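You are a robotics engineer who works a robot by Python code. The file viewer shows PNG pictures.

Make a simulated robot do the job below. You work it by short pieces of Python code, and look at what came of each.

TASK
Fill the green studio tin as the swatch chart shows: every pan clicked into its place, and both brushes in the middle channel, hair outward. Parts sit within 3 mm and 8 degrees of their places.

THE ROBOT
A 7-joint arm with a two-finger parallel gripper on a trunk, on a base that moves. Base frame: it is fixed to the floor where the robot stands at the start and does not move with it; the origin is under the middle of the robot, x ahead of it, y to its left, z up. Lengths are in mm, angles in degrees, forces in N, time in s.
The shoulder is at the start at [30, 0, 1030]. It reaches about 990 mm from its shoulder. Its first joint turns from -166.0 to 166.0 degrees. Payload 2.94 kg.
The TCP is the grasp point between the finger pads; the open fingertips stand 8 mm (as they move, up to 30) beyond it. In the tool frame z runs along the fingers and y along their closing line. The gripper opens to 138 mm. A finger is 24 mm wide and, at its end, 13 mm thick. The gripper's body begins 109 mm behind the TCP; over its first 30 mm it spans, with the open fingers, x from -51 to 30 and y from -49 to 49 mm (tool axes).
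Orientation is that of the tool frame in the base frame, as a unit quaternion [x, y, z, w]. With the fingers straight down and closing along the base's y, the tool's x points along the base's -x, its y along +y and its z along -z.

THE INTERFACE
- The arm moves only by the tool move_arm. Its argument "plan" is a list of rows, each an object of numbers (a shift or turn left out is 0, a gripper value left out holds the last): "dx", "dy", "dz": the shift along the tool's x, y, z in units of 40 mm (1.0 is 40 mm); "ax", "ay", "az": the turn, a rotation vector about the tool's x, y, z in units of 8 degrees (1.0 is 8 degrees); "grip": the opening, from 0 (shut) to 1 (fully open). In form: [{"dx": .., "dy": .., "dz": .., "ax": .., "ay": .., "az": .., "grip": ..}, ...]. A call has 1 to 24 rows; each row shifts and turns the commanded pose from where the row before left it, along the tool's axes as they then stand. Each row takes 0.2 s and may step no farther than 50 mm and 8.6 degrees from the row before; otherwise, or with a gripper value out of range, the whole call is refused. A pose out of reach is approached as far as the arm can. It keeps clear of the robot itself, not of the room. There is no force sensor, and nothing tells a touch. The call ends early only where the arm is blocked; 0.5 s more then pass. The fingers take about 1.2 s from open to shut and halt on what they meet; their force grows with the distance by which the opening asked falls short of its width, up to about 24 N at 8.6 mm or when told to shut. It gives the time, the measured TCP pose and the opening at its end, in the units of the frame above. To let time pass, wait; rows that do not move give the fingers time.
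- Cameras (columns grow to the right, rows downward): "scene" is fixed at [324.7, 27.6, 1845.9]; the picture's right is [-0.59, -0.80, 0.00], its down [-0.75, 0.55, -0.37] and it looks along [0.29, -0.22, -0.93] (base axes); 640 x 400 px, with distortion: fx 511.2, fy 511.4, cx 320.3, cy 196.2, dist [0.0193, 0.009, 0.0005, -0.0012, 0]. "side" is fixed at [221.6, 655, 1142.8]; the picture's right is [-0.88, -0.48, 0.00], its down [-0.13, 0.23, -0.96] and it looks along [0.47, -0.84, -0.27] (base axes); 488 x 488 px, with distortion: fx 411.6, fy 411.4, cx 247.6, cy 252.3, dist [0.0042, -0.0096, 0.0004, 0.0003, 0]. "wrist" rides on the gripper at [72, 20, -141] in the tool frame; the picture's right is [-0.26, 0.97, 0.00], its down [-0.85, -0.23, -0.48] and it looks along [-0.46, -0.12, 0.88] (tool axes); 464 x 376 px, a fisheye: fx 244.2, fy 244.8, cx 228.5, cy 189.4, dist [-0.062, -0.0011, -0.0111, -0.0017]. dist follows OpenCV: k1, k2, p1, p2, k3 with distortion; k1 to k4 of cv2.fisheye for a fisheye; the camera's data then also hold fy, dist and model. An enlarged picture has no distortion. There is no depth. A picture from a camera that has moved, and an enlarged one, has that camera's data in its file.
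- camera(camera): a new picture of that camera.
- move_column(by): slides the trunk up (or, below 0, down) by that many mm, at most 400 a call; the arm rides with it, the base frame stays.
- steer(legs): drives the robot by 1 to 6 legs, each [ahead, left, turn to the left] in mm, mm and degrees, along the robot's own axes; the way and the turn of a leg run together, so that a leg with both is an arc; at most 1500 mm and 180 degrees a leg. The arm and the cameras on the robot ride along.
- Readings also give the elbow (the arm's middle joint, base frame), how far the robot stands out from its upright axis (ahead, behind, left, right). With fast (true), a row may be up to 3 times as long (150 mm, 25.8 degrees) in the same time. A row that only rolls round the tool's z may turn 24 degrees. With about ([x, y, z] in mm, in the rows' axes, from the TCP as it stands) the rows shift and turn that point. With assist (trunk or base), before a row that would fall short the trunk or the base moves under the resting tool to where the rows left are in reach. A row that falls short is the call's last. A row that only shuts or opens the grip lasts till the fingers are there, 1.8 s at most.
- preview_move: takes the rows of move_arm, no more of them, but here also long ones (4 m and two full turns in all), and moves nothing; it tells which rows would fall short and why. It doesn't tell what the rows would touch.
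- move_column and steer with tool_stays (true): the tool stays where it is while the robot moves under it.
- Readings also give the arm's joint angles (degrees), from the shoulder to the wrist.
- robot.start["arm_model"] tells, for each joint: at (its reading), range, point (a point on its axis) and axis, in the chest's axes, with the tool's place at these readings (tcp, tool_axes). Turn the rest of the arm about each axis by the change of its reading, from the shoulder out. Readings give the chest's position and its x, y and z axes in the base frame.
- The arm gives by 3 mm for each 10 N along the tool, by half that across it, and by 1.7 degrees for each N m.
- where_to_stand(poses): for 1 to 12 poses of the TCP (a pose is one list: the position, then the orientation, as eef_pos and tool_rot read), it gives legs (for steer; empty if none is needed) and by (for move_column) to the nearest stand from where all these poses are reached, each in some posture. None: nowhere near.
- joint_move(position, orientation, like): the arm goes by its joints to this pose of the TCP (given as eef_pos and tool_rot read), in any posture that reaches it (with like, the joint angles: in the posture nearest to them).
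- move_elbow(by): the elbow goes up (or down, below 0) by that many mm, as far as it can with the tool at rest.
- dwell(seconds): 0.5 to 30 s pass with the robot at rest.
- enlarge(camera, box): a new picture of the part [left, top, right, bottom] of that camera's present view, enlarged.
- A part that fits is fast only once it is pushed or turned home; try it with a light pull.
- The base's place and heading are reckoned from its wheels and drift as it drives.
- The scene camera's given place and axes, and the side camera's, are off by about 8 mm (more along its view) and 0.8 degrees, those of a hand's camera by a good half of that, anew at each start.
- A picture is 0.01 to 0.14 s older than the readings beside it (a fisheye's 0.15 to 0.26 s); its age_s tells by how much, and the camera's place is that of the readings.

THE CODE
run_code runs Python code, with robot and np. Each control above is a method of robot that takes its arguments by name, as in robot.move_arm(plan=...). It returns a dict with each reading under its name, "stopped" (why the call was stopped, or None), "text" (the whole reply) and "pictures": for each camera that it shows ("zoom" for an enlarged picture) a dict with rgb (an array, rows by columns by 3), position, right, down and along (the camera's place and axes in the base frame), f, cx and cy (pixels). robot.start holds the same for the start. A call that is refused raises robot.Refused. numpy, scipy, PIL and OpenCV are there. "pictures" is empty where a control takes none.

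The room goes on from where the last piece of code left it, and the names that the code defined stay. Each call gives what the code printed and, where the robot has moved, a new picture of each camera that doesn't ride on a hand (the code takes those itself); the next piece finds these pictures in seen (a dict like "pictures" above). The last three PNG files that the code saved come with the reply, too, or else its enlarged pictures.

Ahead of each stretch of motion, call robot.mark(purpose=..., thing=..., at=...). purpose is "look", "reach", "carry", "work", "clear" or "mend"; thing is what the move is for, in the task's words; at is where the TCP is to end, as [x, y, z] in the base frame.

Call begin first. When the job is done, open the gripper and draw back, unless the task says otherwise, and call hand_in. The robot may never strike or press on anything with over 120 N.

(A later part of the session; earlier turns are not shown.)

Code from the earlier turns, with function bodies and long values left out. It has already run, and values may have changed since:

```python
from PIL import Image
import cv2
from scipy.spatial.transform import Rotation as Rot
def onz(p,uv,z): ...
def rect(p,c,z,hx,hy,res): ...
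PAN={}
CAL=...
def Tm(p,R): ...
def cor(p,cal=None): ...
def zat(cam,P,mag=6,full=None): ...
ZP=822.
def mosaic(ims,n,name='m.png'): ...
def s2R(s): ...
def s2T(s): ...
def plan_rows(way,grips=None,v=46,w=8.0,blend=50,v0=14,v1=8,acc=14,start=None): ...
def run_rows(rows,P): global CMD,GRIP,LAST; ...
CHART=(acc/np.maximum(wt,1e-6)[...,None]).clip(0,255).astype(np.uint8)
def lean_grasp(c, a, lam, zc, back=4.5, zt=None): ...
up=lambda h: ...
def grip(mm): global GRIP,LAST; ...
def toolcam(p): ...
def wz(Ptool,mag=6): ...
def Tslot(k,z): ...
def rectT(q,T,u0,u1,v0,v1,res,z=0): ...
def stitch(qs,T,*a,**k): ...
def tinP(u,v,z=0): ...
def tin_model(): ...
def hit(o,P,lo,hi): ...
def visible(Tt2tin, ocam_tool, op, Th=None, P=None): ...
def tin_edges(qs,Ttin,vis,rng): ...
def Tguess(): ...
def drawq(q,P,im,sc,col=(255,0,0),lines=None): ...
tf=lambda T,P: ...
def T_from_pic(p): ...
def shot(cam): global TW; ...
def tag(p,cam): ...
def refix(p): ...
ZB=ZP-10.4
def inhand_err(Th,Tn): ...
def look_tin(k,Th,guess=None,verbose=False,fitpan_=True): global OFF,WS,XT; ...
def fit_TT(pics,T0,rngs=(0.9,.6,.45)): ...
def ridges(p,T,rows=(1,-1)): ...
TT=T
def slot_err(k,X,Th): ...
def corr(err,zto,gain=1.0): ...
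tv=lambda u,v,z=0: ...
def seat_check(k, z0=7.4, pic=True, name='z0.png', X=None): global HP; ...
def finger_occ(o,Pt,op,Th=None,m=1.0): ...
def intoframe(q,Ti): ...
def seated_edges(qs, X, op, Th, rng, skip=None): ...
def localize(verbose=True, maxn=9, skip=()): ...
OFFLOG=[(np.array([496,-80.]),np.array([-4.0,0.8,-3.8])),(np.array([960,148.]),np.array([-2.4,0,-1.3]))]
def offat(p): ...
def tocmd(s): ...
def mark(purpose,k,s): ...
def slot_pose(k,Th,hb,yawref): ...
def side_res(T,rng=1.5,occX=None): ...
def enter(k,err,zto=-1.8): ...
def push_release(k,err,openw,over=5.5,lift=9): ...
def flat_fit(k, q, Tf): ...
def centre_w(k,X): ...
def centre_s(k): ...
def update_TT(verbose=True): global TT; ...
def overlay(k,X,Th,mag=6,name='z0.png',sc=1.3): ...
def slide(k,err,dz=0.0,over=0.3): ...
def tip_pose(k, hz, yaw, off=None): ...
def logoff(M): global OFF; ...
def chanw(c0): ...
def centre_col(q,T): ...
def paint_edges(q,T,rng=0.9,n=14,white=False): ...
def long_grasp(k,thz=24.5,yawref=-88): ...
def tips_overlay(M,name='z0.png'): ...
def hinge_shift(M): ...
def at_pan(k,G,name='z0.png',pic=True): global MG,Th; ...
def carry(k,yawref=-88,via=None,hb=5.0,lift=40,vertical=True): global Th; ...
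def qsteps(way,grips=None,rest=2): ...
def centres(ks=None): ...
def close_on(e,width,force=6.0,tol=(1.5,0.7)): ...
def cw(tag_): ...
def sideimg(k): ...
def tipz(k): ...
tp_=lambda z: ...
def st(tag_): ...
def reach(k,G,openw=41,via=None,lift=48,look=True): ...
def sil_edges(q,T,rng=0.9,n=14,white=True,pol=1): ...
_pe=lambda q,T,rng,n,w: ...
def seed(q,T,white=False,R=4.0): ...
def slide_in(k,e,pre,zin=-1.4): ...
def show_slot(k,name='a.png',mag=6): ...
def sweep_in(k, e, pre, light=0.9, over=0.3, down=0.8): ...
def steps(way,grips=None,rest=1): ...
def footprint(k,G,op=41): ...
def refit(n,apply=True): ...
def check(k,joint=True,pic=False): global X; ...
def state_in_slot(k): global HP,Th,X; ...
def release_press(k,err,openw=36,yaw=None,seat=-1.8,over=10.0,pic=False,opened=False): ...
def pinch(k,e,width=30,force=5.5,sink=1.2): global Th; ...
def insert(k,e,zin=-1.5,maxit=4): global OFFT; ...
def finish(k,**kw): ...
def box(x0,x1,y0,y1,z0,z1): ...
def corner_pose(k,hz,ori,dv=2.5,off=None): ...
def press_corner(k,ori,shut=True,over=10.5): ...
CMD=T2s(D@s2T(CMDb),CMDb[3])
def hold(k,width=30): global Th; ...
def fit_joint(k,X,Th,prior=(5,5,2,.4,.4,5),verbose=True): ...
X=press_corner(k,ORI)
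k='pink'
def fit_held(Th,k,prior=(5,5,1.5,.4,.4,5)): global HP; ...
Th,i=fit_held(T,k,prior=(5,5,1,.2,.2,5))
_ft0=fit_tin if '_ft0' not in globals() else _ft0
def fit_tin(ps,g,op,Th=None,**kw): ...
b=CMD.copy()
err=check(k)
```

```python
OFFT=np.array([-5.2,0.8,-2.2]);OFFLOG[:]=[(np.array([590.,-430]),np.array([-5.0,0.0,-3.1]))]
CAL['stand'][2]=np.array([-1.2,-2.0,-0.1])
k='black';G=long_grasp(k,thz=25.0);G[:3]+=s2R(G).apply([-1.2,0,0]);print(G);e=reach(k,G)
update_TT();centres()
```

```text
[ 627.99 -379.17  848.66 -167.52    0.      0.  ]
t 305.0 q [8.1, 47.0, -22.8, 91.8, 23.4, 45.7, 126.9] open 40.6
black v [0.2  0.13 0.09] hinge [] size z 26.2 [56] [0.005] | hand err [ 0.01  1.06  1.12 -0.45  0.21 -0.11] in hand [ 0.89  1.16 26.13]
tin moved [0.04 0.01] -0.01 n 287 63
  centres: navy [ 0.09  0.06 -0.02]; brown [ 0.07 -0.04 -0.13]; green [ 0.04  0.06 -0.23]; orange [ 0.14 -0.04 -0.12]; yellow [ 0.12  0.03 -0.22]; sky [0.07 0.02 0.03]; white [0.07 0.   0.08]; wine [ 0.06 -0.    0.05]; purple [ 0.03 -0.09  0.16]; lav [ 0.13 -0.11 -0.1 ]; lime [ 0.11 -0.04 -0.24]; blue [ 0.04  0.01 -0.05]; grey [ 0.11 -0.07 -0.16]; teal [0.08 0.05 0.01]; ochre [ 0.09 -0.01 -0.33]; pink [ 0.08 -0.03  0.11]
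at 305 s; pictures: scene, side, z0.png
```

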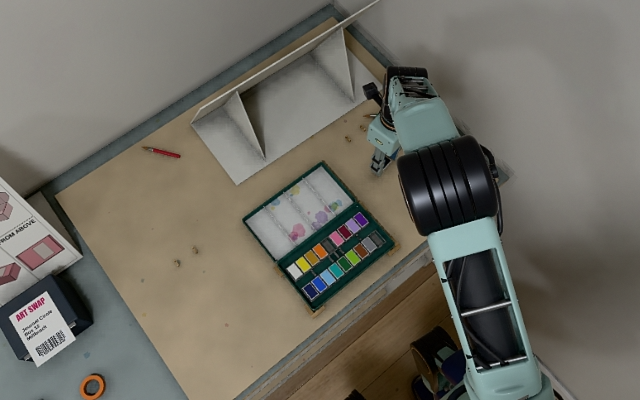

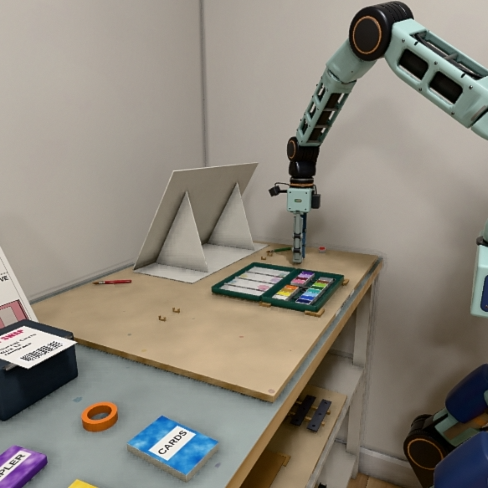

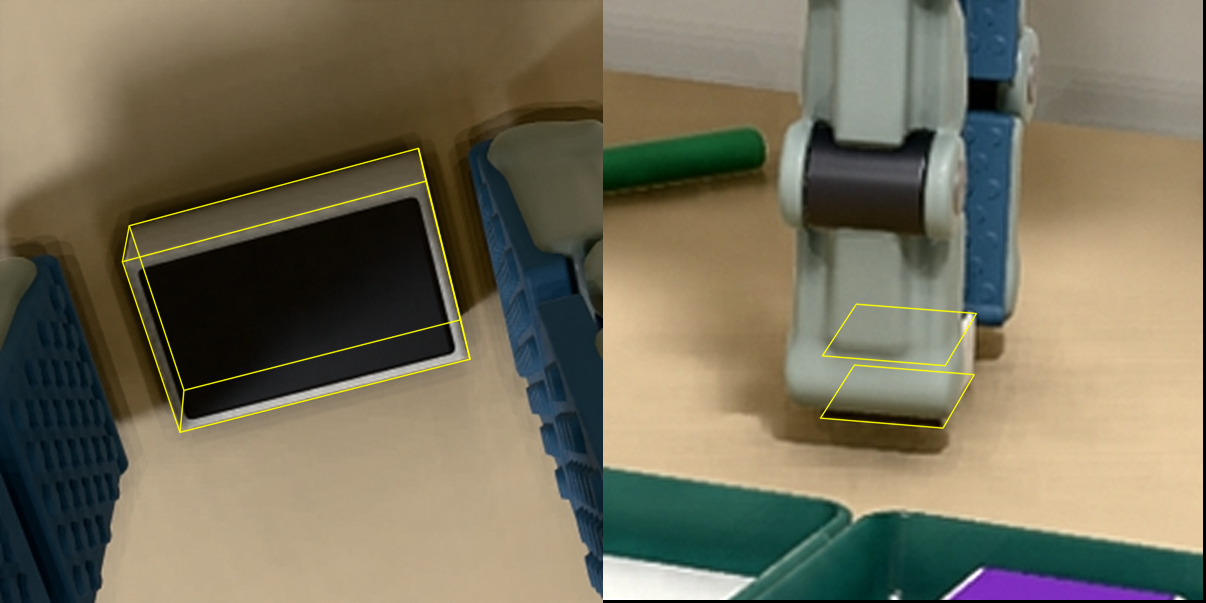

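```python
pg=wz(tf(np.linalg.inv(MG),[[728,-458,817]])[0],3.5);GW=intoframe(toolcam(pg),MG)
Image.fromarray(cv2.resize(pg['rgb'],None,fx=2,fy=2,interpolation=cv2.INTER_CUBIC)).save('a.png')
Th[2,3]-=0.8;hold(k);CAL['stand'][2]=np.array([-1.4,-3.0,-0.1]);err=carry(k,hb=4.5);overlay(k,X,Th)
```

```text
open 29.8 held [ 1.05  0.15 26.24] [ 90.47  -0.26 179.75] [56] [0.01]
t 309.5 q [9.5, 26.6, -6.5, 125.8, 6.4, 28.0, 66.9] open 29.8
  black ERR [-0.84  0.26  4.22 -0.55  0.53 -0.23] wrist [-0.91  0.02  3.63] hand [ 1.24  0.2  25.8 ] [56] [0.006] tin 414 159 0.06 off [-5.9  0.8 -2.9]
at 310 s; pictures: scene, side, a.png, z0.png
```

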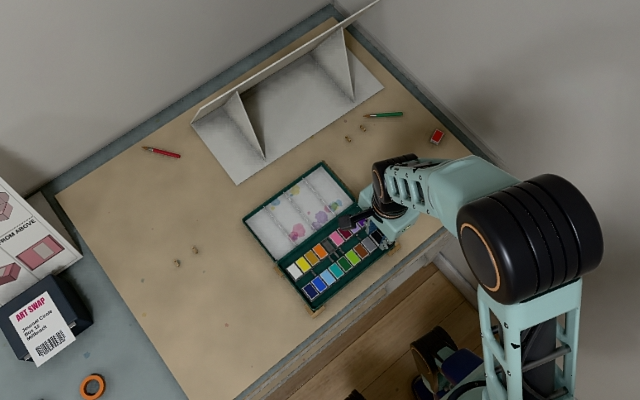

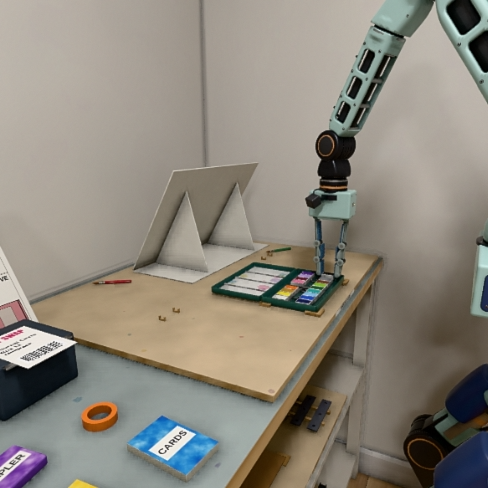

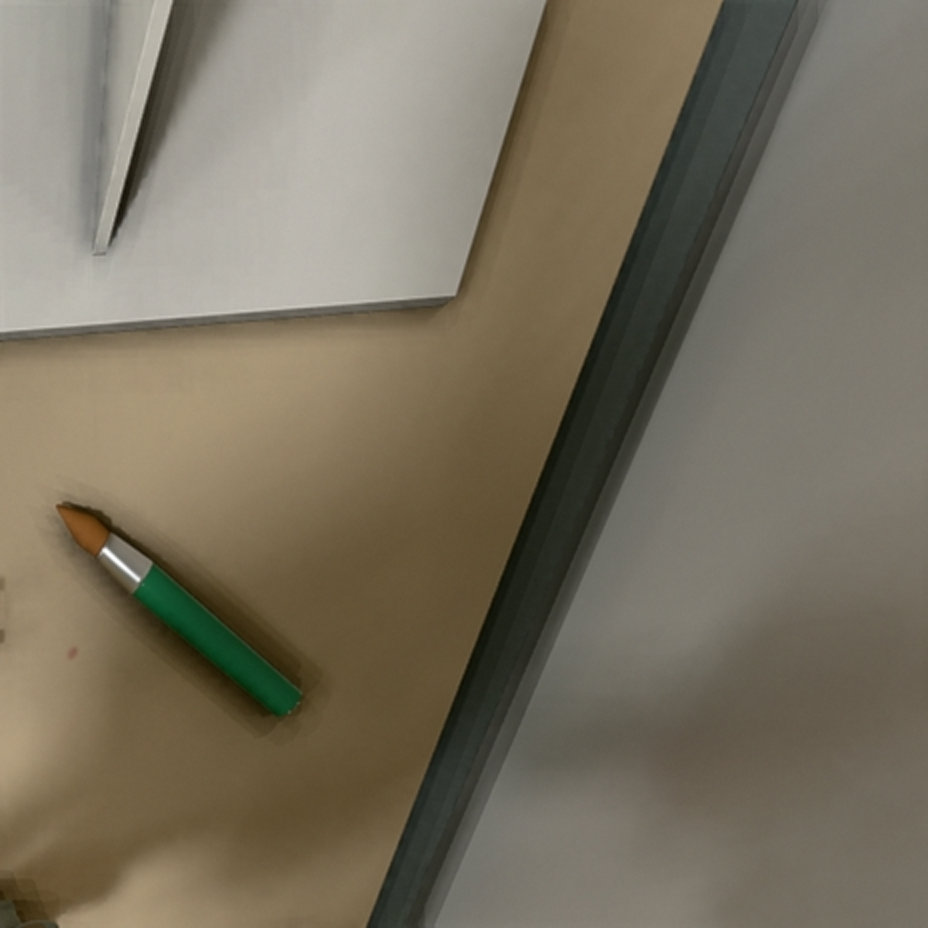

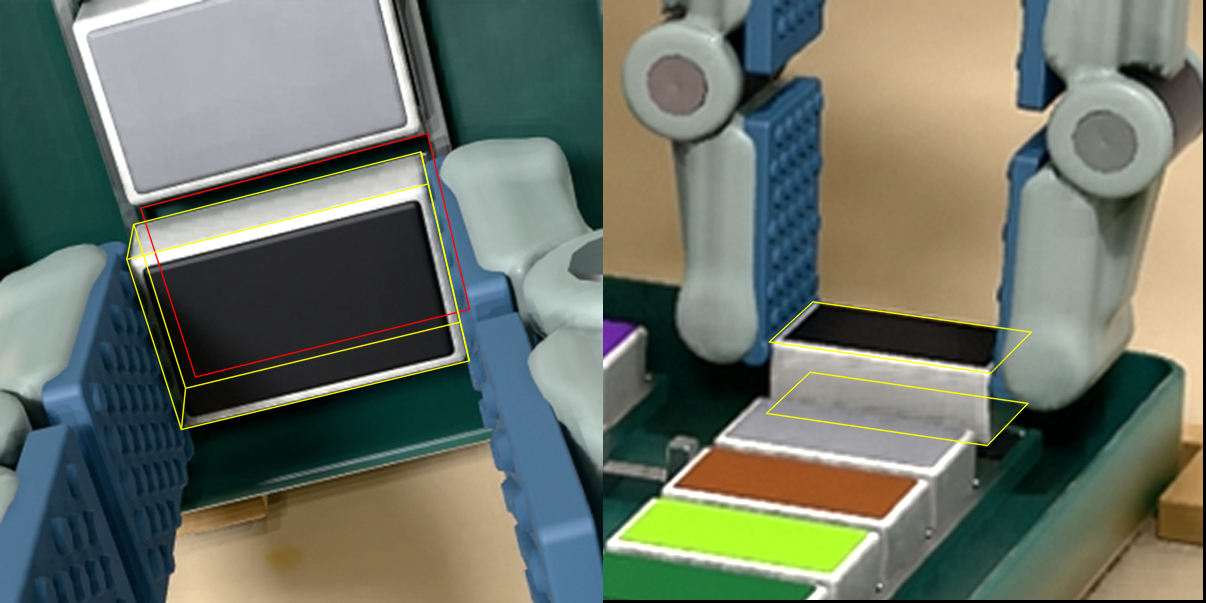

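```python
err=insert(k,err,zin=-1.6,maxit=3)
if (np.abs(err[:2]).max()<0.45 and err[2]<0.7) or (err[2]<-0.7 and np.abs(err[:2]).max()<0.8):
    OFT=OFFT.copy();OFFT=OFT+TT[:3,:3]@[0,1.6,0]   # press 1.6 mm away from the grey pan
    finish(k);OFFT=OFT
```

```text
black ERR [ 0.61  0.5   1.69 -0.06  0.44 -0.3 ] wrist [0.54 0.31 1.21] hand [ 1.2   0.18 25.92] [56] [0.007] tin 408 157 0.06 off [-5.2  1.4 -2.6]
  black ERR [ 0.43  0.5  -0.15 -0.01  0.53 -0.19] wrist [ 0.39  0.28 -0.7 ] hand [ 1.22  0.19 25.86] [56] [0.007] tin 405 157 0.06 off [-5.   1.6 -1.2]
t 311.5 OFFT [-5.51  1.08 -2.7 ]
at 312 s; pictures: scene, side, z0.png
```

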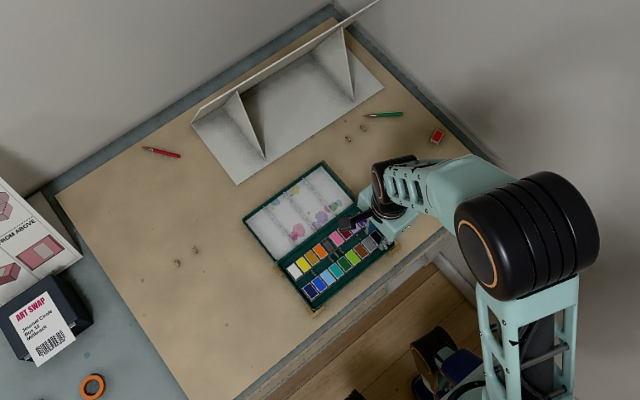

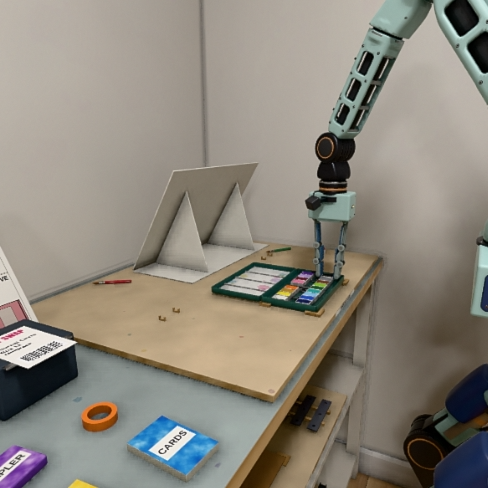

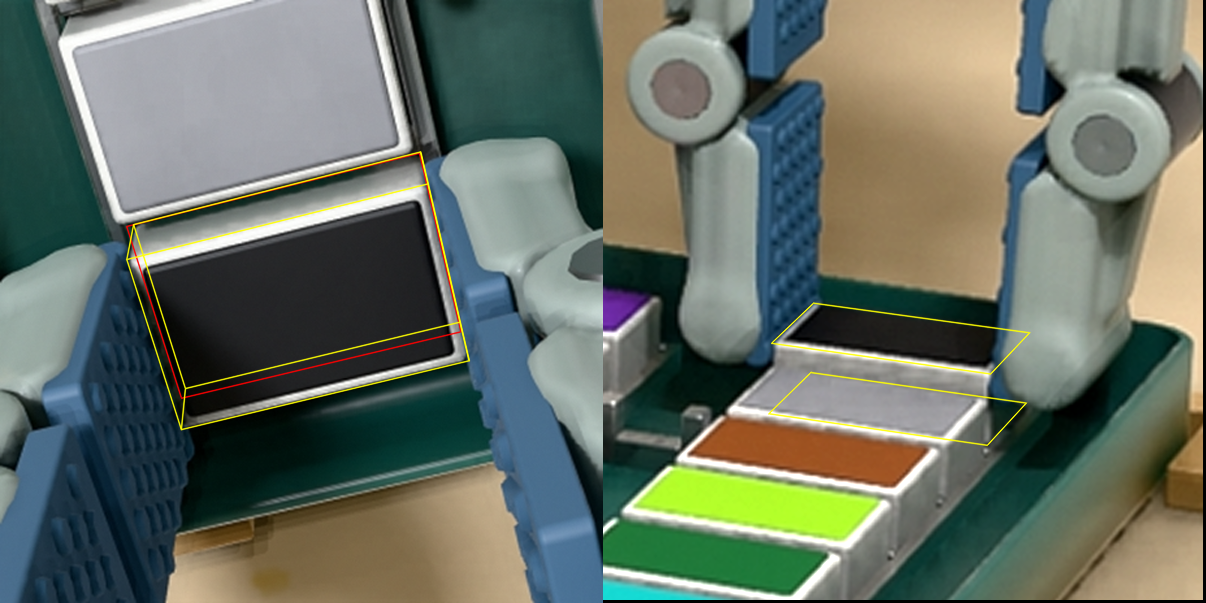

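```python
b=CMD.copy();qsteps([b+tv(-.25,-.3,0.5),b+tv(-.35,-.45,0)]);err=check(k)
if (np.abs(err[:2]).max()<0.45 and err[2]<0.7) or (err[2]<-0.7 and np.abs(err[:2]).max()<0.8):
    OFT=OFFT.copy();OFFT=OFT+TT[:3,:3]@[0,1.6,0]
    finish(k);OFFT=OFT
else:overlay(k,X,Th)
```

```text
black ERR [-0.25 -0.28 -1.18 -0.07  0.72 -0.19] wrist [-0.32 -0.54 -1.84] hand [ 1.27  0.2  25.74] [56] [0.006] tin 387 149 0.06 off [-5.3  1.2 -2.4]
black free fit [ 0.02 -0.37 -3.06  0.47  0.15 -0.06] [56] [0.005] flat (array([ 0.06, -0.29,  0.52]), 56, 0.008) tool [-25.35 -89.86  35.22] off [-4.49  1.01 -2.11]
pressed black tip [ 0.39 -2.32 -3.05] give [ 0.3 -2.2  7. ] open 0.0
at 316 s; pictures: scene, side, z0.png
```

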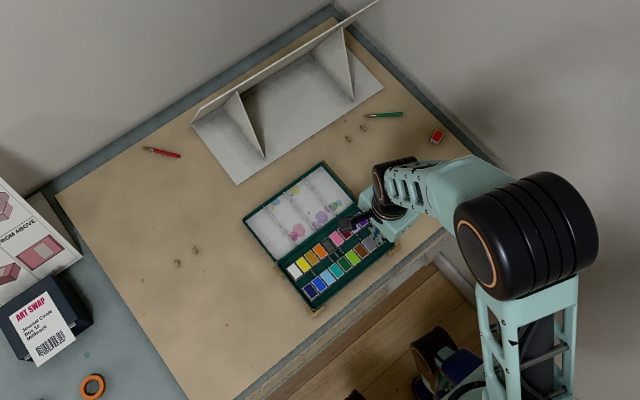

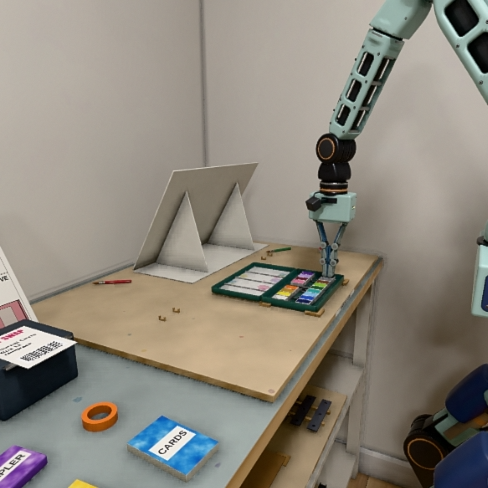

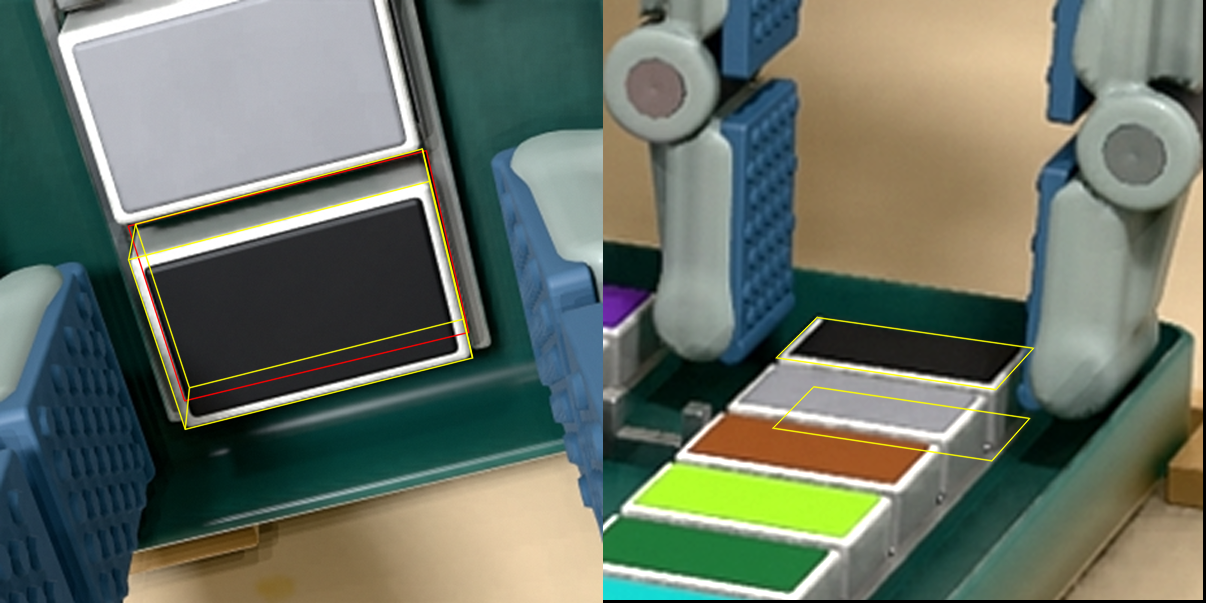

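```python
print('board edge',onz(GW,[[722/2,0],[367/2,926/2]],ZB),'table edge',onz(GW,[[800/2,0],[425/2,926/2]],800))
q=cor(zat('scene',[640,-590,20],mag=4));Image.fromarray(cv2.resize(q['rgb'],None,fx=1.5,fy=1.5)).save('a.png');QW=q
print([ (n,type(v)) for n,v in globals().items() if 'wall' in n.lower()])
q0=robot.start['pictures']['scene'];Image.fromarray(cv2.resize(q0['rgb'],None,fx=2,fy=2,interpolation=cv2.INTER_CUBIC)).save('b.png')
```

```text
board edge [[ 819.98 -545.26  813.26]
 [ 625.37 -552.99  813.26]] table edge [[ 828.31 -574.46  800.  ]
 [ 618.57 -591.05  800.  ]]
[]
at 316 s; pictures: a.png, b.png
```

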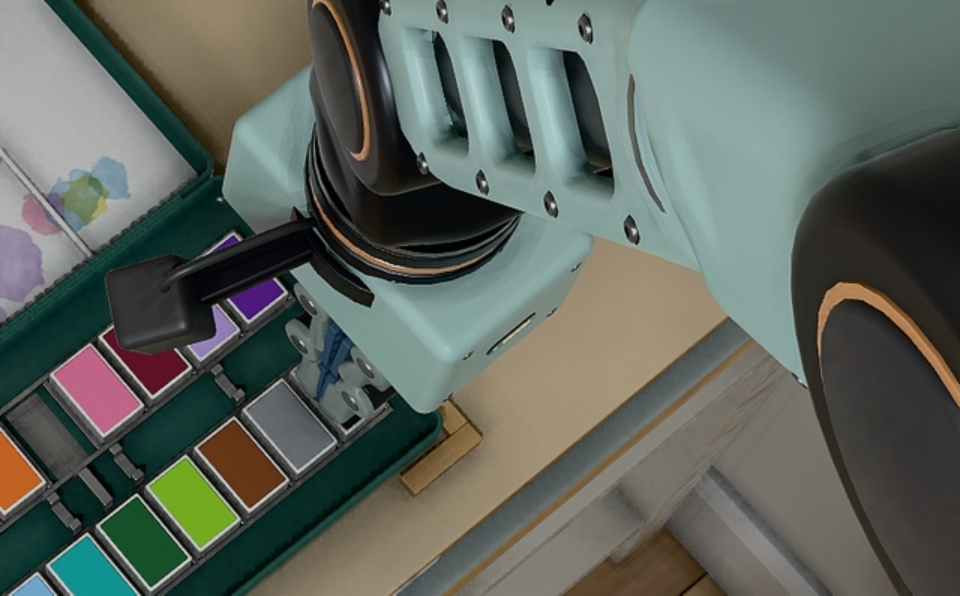

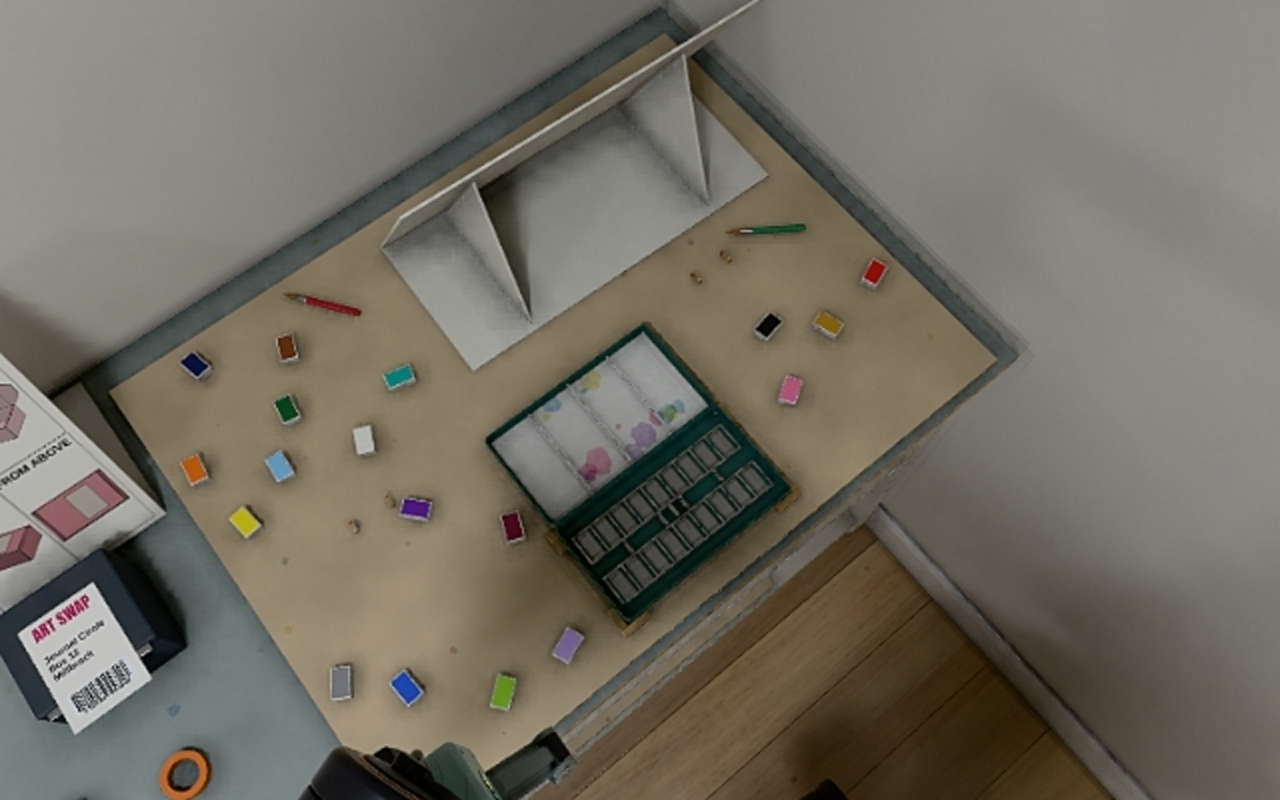

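```python
q=cor(tag(q0,'scene'));print(onz(q,[[868/2,525/2],[1118/2,799/2]],0))
k='red';refit(k,False);a=PAN[k]['a']-90
while a>-60:a-=180
G=lean_grasp(PAN[k]['c'],a,13,ZP-0.4-4.0,back=8.0);print(G)
HB=np.vstack([box(-30,30,-49,49,-109,-170),box(-51,-30,-25,25,-109,-170),box(55,90,2,38,-125,-165),box(-12,12,-45,45,-60,-109),box(-40,40,-40,40,-235,-300)])
Pw=tf(s2T(G),HB);print(Pw[np.argsort(Pw[:,1])[:5]].round())
Gc=tocmd(G);rows,P=plan_rows([CMD+up(48),(CMD+Gc)/2+up(70),Gc+up(42),Gc],[None,41/138,None,None],blend=[30,150,32],v1=3,acc=9)
print(robot.preview_move(plan=rows)['text'],min(tf(s2T(p[:6]),HB)[:,1].min() for p in P))
```

```text
[[ 451.64 -593.39    0.  ]
 [-146.9  -615.41    0.  ]]
red [ 0.06 -0.05] -0.12255008781309584 [56] [0.058]
[ 610.97 -516.74  850.02 -157.08  -11.97   -5.06]
[[ 626. -564.  963.]
 [ 638. -558. 1022.]
 [ 630. -557.  911.]
 [ 640. -553.  959.]
 [ 598. -550.  968.]]
every row is in reach -563.709515387292
at 316 s; pictures: scene, side, 2661_zoom.png
```

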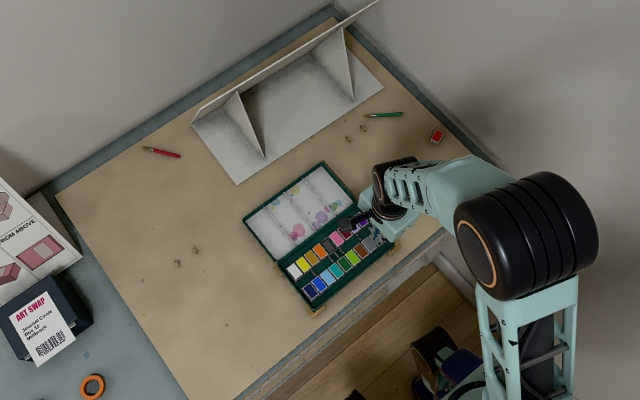

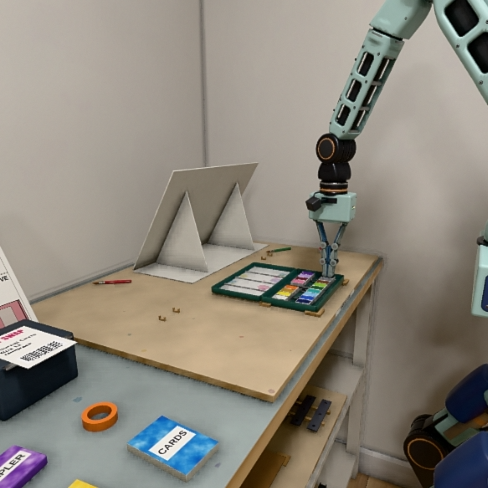

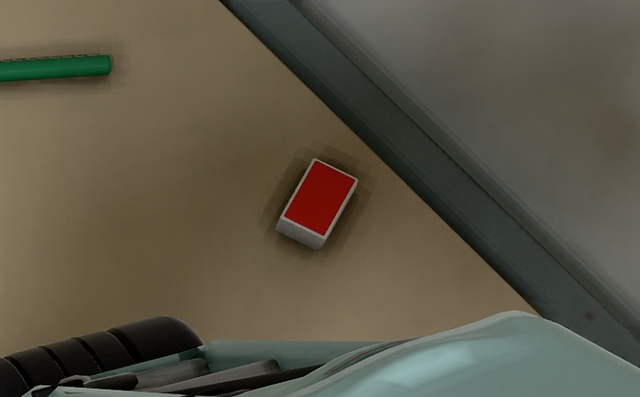

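```python
CAL['stand'][2]=np.array([-1.2,-1.5,-0.1])
mark('reach',k,G);rows.append(dict(grip=41/138));P=np.vstack([P,P[-1]]);r=run_rows(rows,P);print('t',r['clock'],'q',r['joint angles'],'open',r['opening'])
e=at_pan(k,G);TH0=tf(np.linalg.inv(s2T(G)),[np.r_[PAN[k]['c'],ZP]])[0];print('target in hand',TH0)
update_TT();centres()
```

```text
t 319.1 q [18.2, 60.7, -26.8, 66.1, 13.8, 64.4, 116.8] open 41.1
red v [-1.72 -2.95  0.59] hinge [] size z 27.5 [56] [0.026] | hand err [-2.04  0.14  1.18 -0.21  0.01  0.19] in hand [ 5.22  1.   27.06]
target in hand [ 3.22  0.   26.31]
tin moved [0.02 0.03] -0.01 n 255 47
  centres: navy [ 0.07  0.04 -0.  ]; brown [ 0.08 -0.08 -0.11]; green [ 0.05  0.04 -0.19]; orange [ 0.13 -0.05 -0.1 ]; yellow [ 0.11  0.02 -0.17]; sky [ 0.06 -0.01  0.06]; white [ 0.05 -0.03  0.1 ]; wine [ 0.08 -0.01  0.06]; purple [ 0.06 -0.1   0.16]; lav [ 0.15 -0.12 -0.06]; lime [ 0.12 -0.06 -0.24]; blue [ 0.03 -0.01 -0.02]; grey [ 0.13 -0.09 -0.14]; teal [0.08 0.03 0.04]; ochre [ 0.09 -0.02 -0.33]; pink [ 0.08 -0.04  0.14]; black [ 0.01 -0.11  0.47]
at 319 s; pictures: scene, side, z0.png
```

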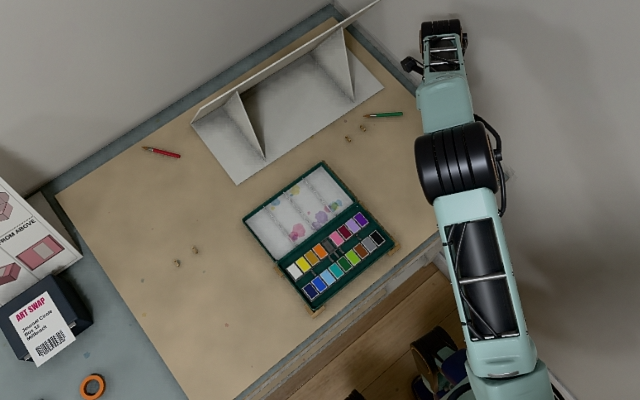

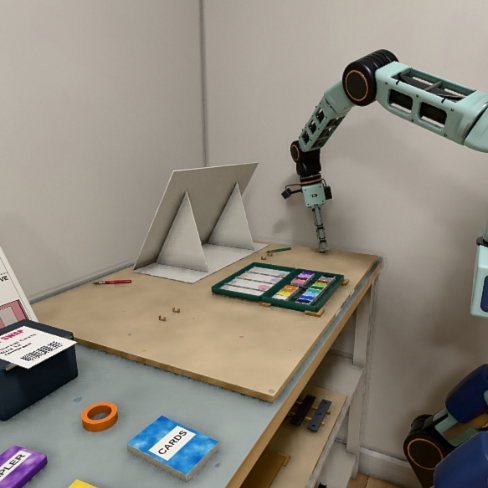

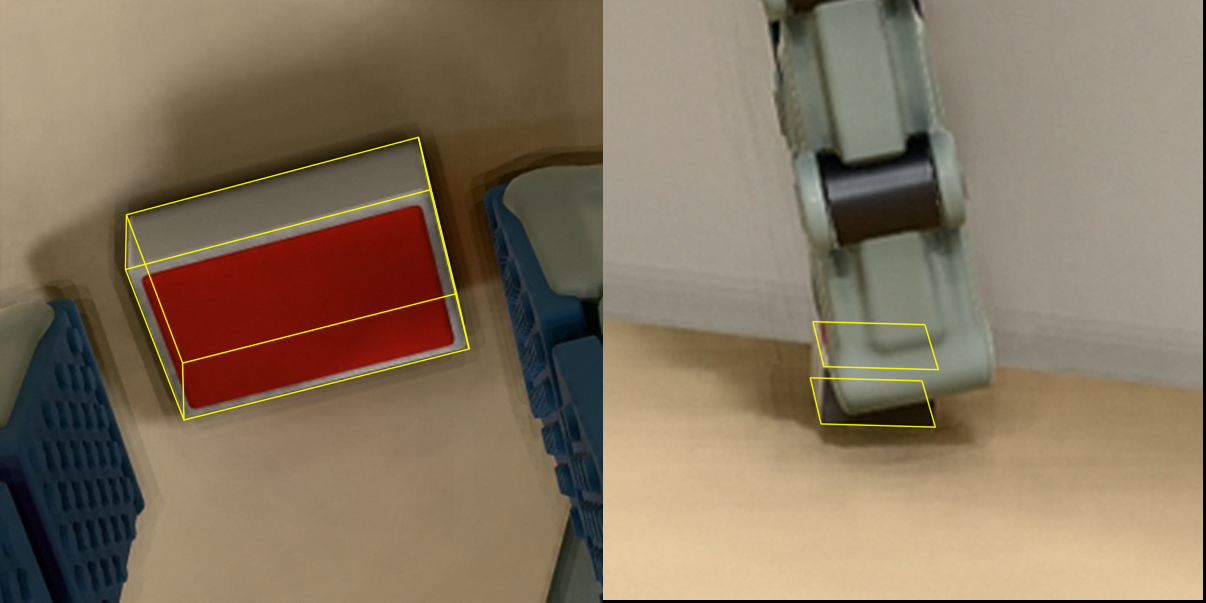

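```python
d=-e*0.7;d[2]=-0.9;d[3:]=0
qsteps([CMD+d*0.6,CMD+d],[None,35/138],rest=0);Th[:3,3]=[3.8,0.2,26.0];hold(k)
CAL['stand'][2]=np.array([-1.4,-3.0,-0.1]);MIX=0.4;OFFT=np.array([-5.8,0.3,-2.3])
Gs,_=slot_pose(k,Th,0,-88);print('corners at the mouth',tf(np.linalg.inv(TT)@s2T(Gs),[[12,0,29.3],[-12,0,29.3]]))
err=carry(k,hb=5.0,vertical=False);overlay(k,X,Th)
```

```text
open 29.8 held [ 2.99  0.18 26.52] [  90.41   -0.14 -166.78] [54] [0.013]
corners at the mouth [[ 25.66   8.13   5.64]
 [ 25.83 -15.23  11.12]]
t 324.2 q [-20.6, 31.7, -15.3, 118.5, -9.7, 32.0, 103.8] open 29.8
  red ERR [ 1.54  1.11  4.63 -0.51 -0.45 -0.2 ] wrist [1.44 0.65 3.97] hand [ 3.09  0.17 26.32] [56] [0.006] tin 352 162 0.06 off [-4.4  1.4 -2.9]
at 324 s; pictures: scene, side, z0.png
```

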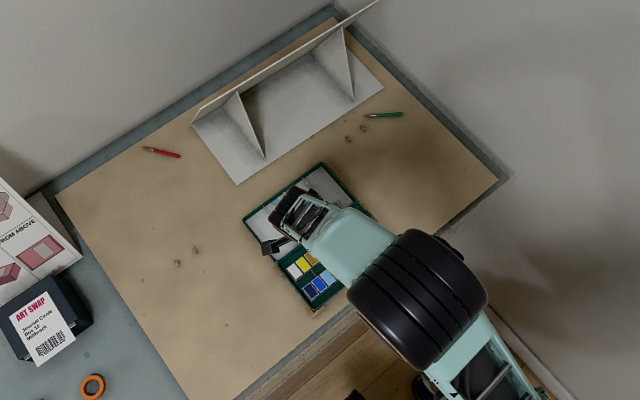

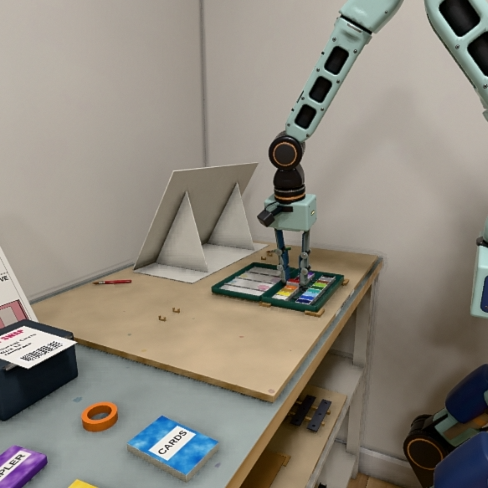

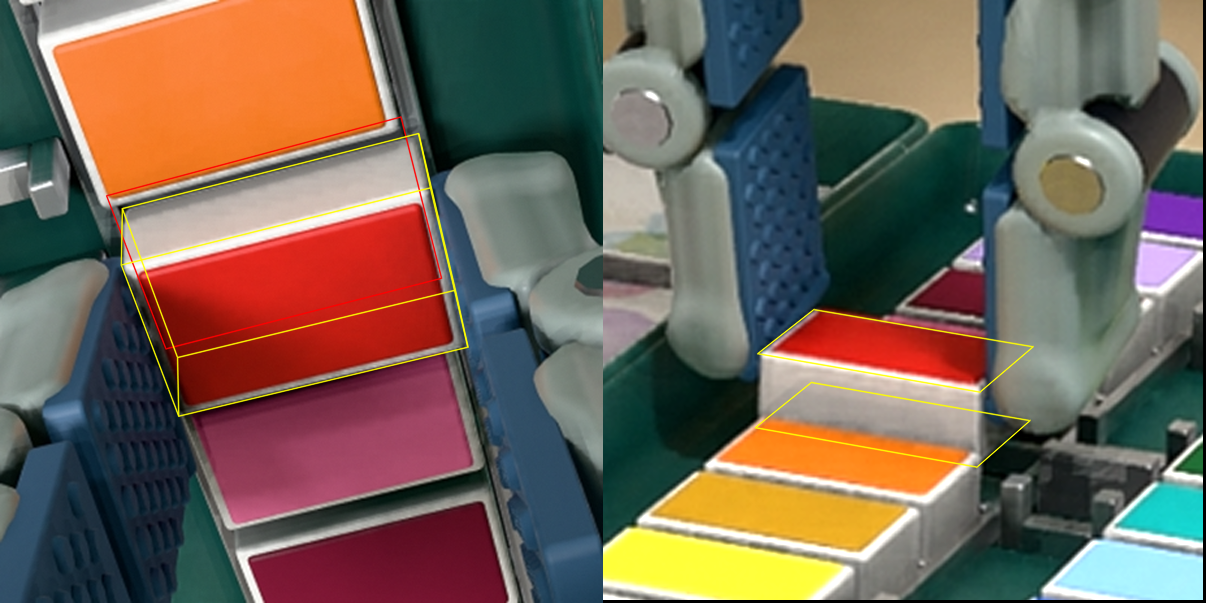

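```python
FIXTH=True;err=insert(k,err,zin=-1.4,maxit=3)
```

```text
red hand [ 3.09  0.17 26.32]  | bottom [-0.66 -0.39  1.82] ang [-0.05 -0.49 -0.15] | tin n 355 160 0.054 | off [-5.45  0.71 -2.53 -0.66  0.25 -0.01]
red hand [ 3.09  0.17 26.32]  | bottom [ 0.43 -0.23 -1.19] ang [-0.04 -0.44 -0.14] | tin n 349 160 0.058 | off [-4.72  0.66 -2.32 -0.64  0.19  0.  ]
t 326.2 OFFT [-4.96  0.87 -2.54]
at 326 s; pictures: scene, side, z0.png
```

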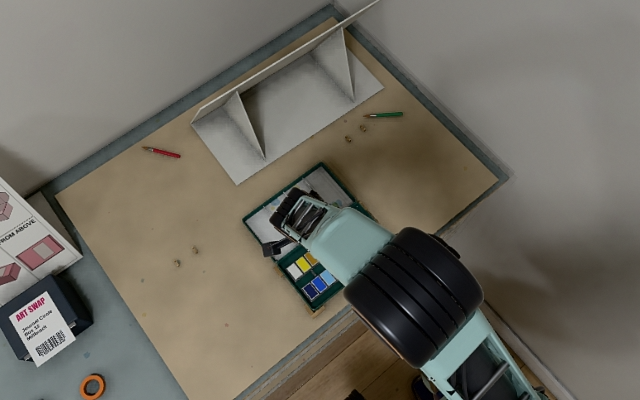

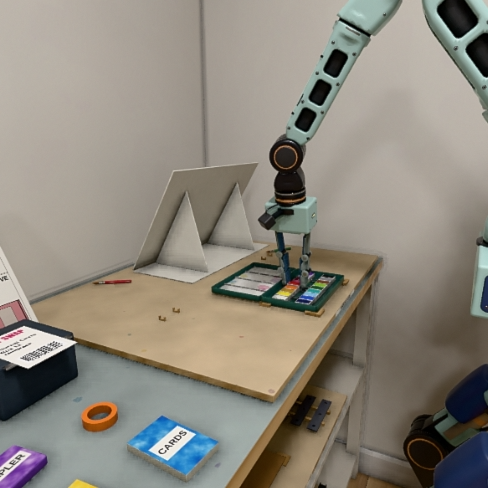

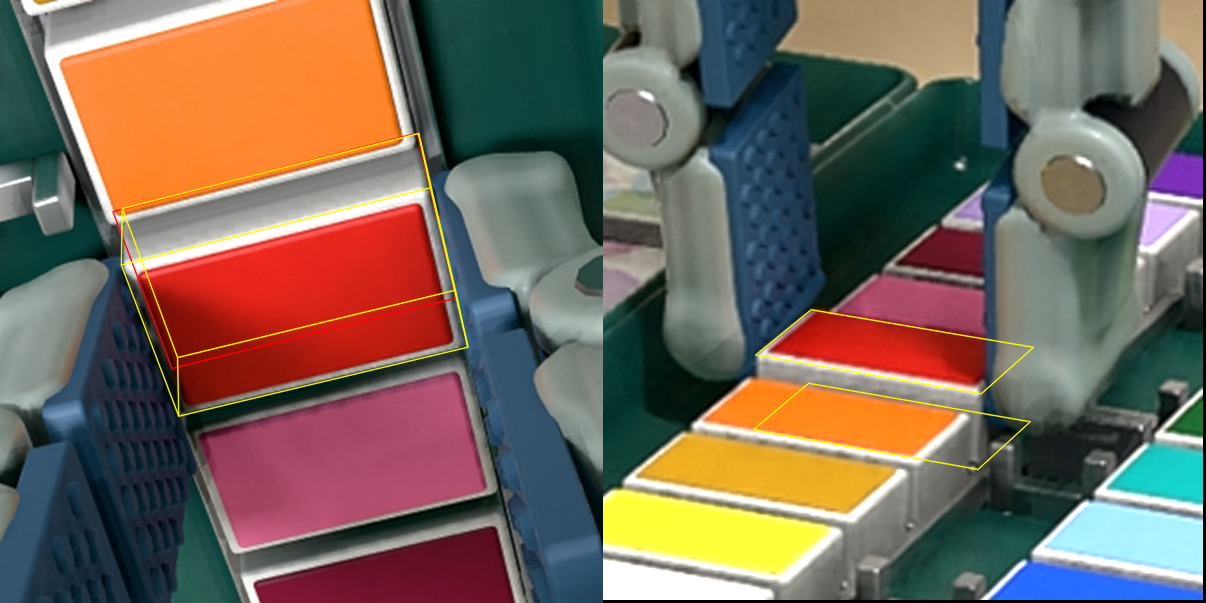

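```python
FIXTH=False;grip(36);state_in_slot(k);s=slot_err(k,X,Th)
assert s[2]<-1.9 and np.abs(s[:2]).max()<0.9 and np.abs(s[4:]).max()<2.5
corner_pose.__defaults__=(3.3,None)
ORI=CMD.copy();X=press_corner(k,ORI)
X=press_corner('orange',ORI,shut=False)
```

```text
red free fit [ 0.23 -0.22 -3.36  0.12 -0.03  0.31] [56] [0.003] flat (array([0.27, 0.04, 0.13]), 56, 0.051) tool [25.75  3.18 35.76] off [-4.91  1.02 -2.09]
pressed red corner [ 0.34  3.53 -3.03] give [0.1 0.1 7.5] open 0.0
pressed orange corner [ 1.1   3.03 -2.78] give [ 0.9 -0.2  7.7] open 0.0
at 332 s; pictures: scene, side, z0.png, z1.png
```

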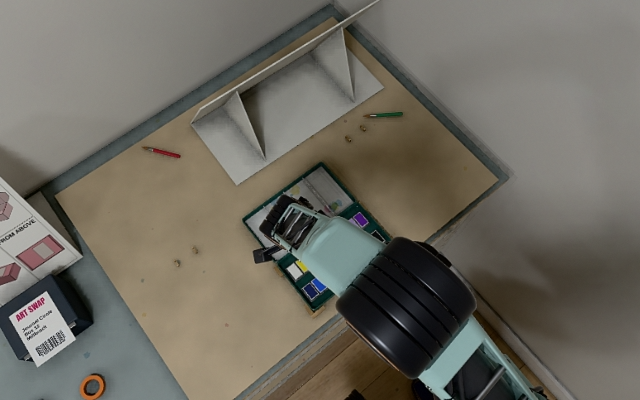

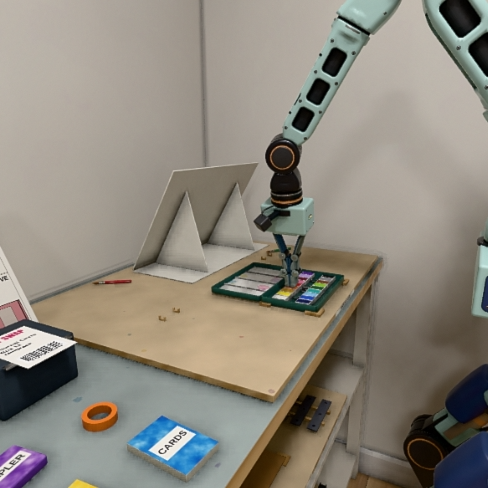

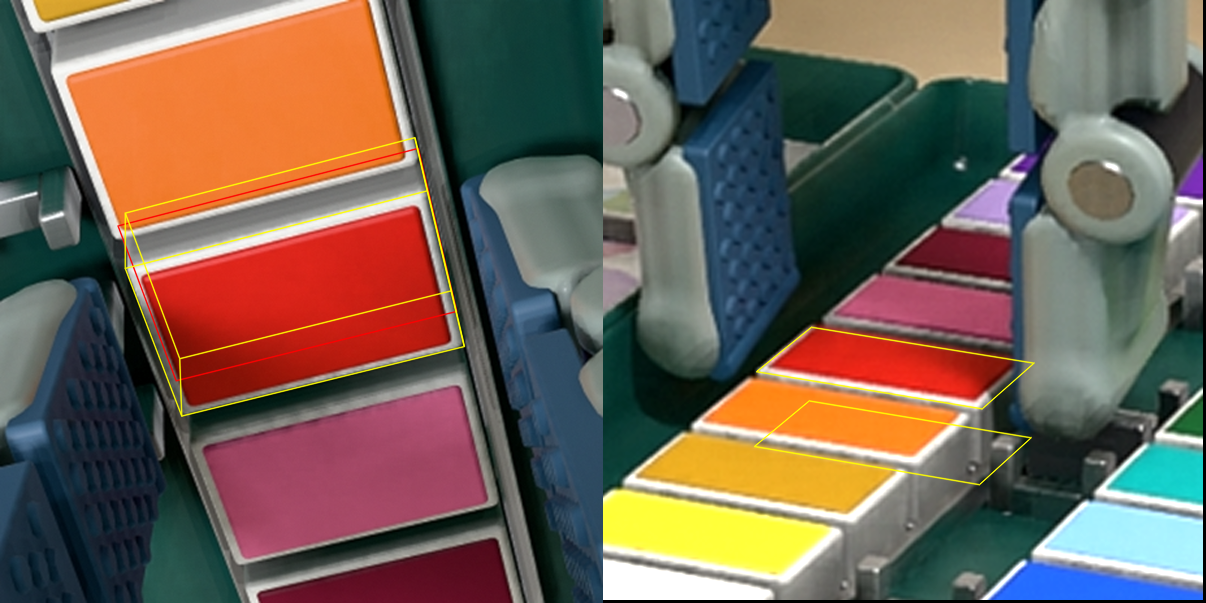

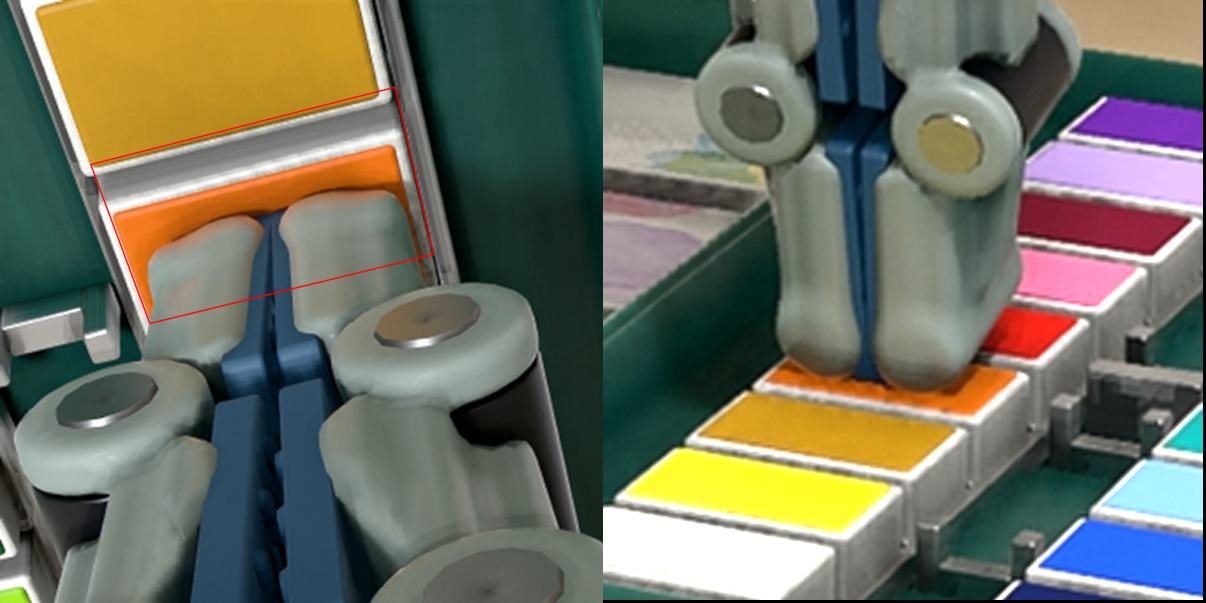

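```python
print(CHART.shape);Image.fromarray(CHART.astype(np.uint8)).save('a.png')
BG=dict(sc=cor(zat('scene',[728,-458,817])),sd=cor(zat('side',[728,-458,817])));BR=dict(sc=cor(zat('scene',[952,3,817])),sd=cor(zat('side',[952,3,817])))
def brect(q,c,a,z=817.3,hl=60,hw=15,res=0.1):
    T=Tm([c[0],c[1],0],Rot.from_euler('z',a-90,degrees=True));return rect(intoframe(q,np.linalg.inv(T)),(0,0),z,hw,hl,res)[:,::-1]
ims=[brect(BG['sc'],(728,-458),56.5),brect(GW,(728,-458),56.5),brect(BR['sc'],(952,3),39)]
Image.fromarray(np.vstack(ims)).save('b.png')
mosaic([cv2.resize(BG['sd']['rgb'][150:340],None,fx=2.4,fy=2.4,interpolation=cv2.INTER_CUBIC),cv2.resize(BR['sd']['rgb'][150:340],None,fx=2.4,fy=2.4,interpolation=cv2.INTER_CUBIC)],1,'c.png')
```

```text
(920, 1300, 3)
at 332 s; pictures: a.png, b.png, c.png
```

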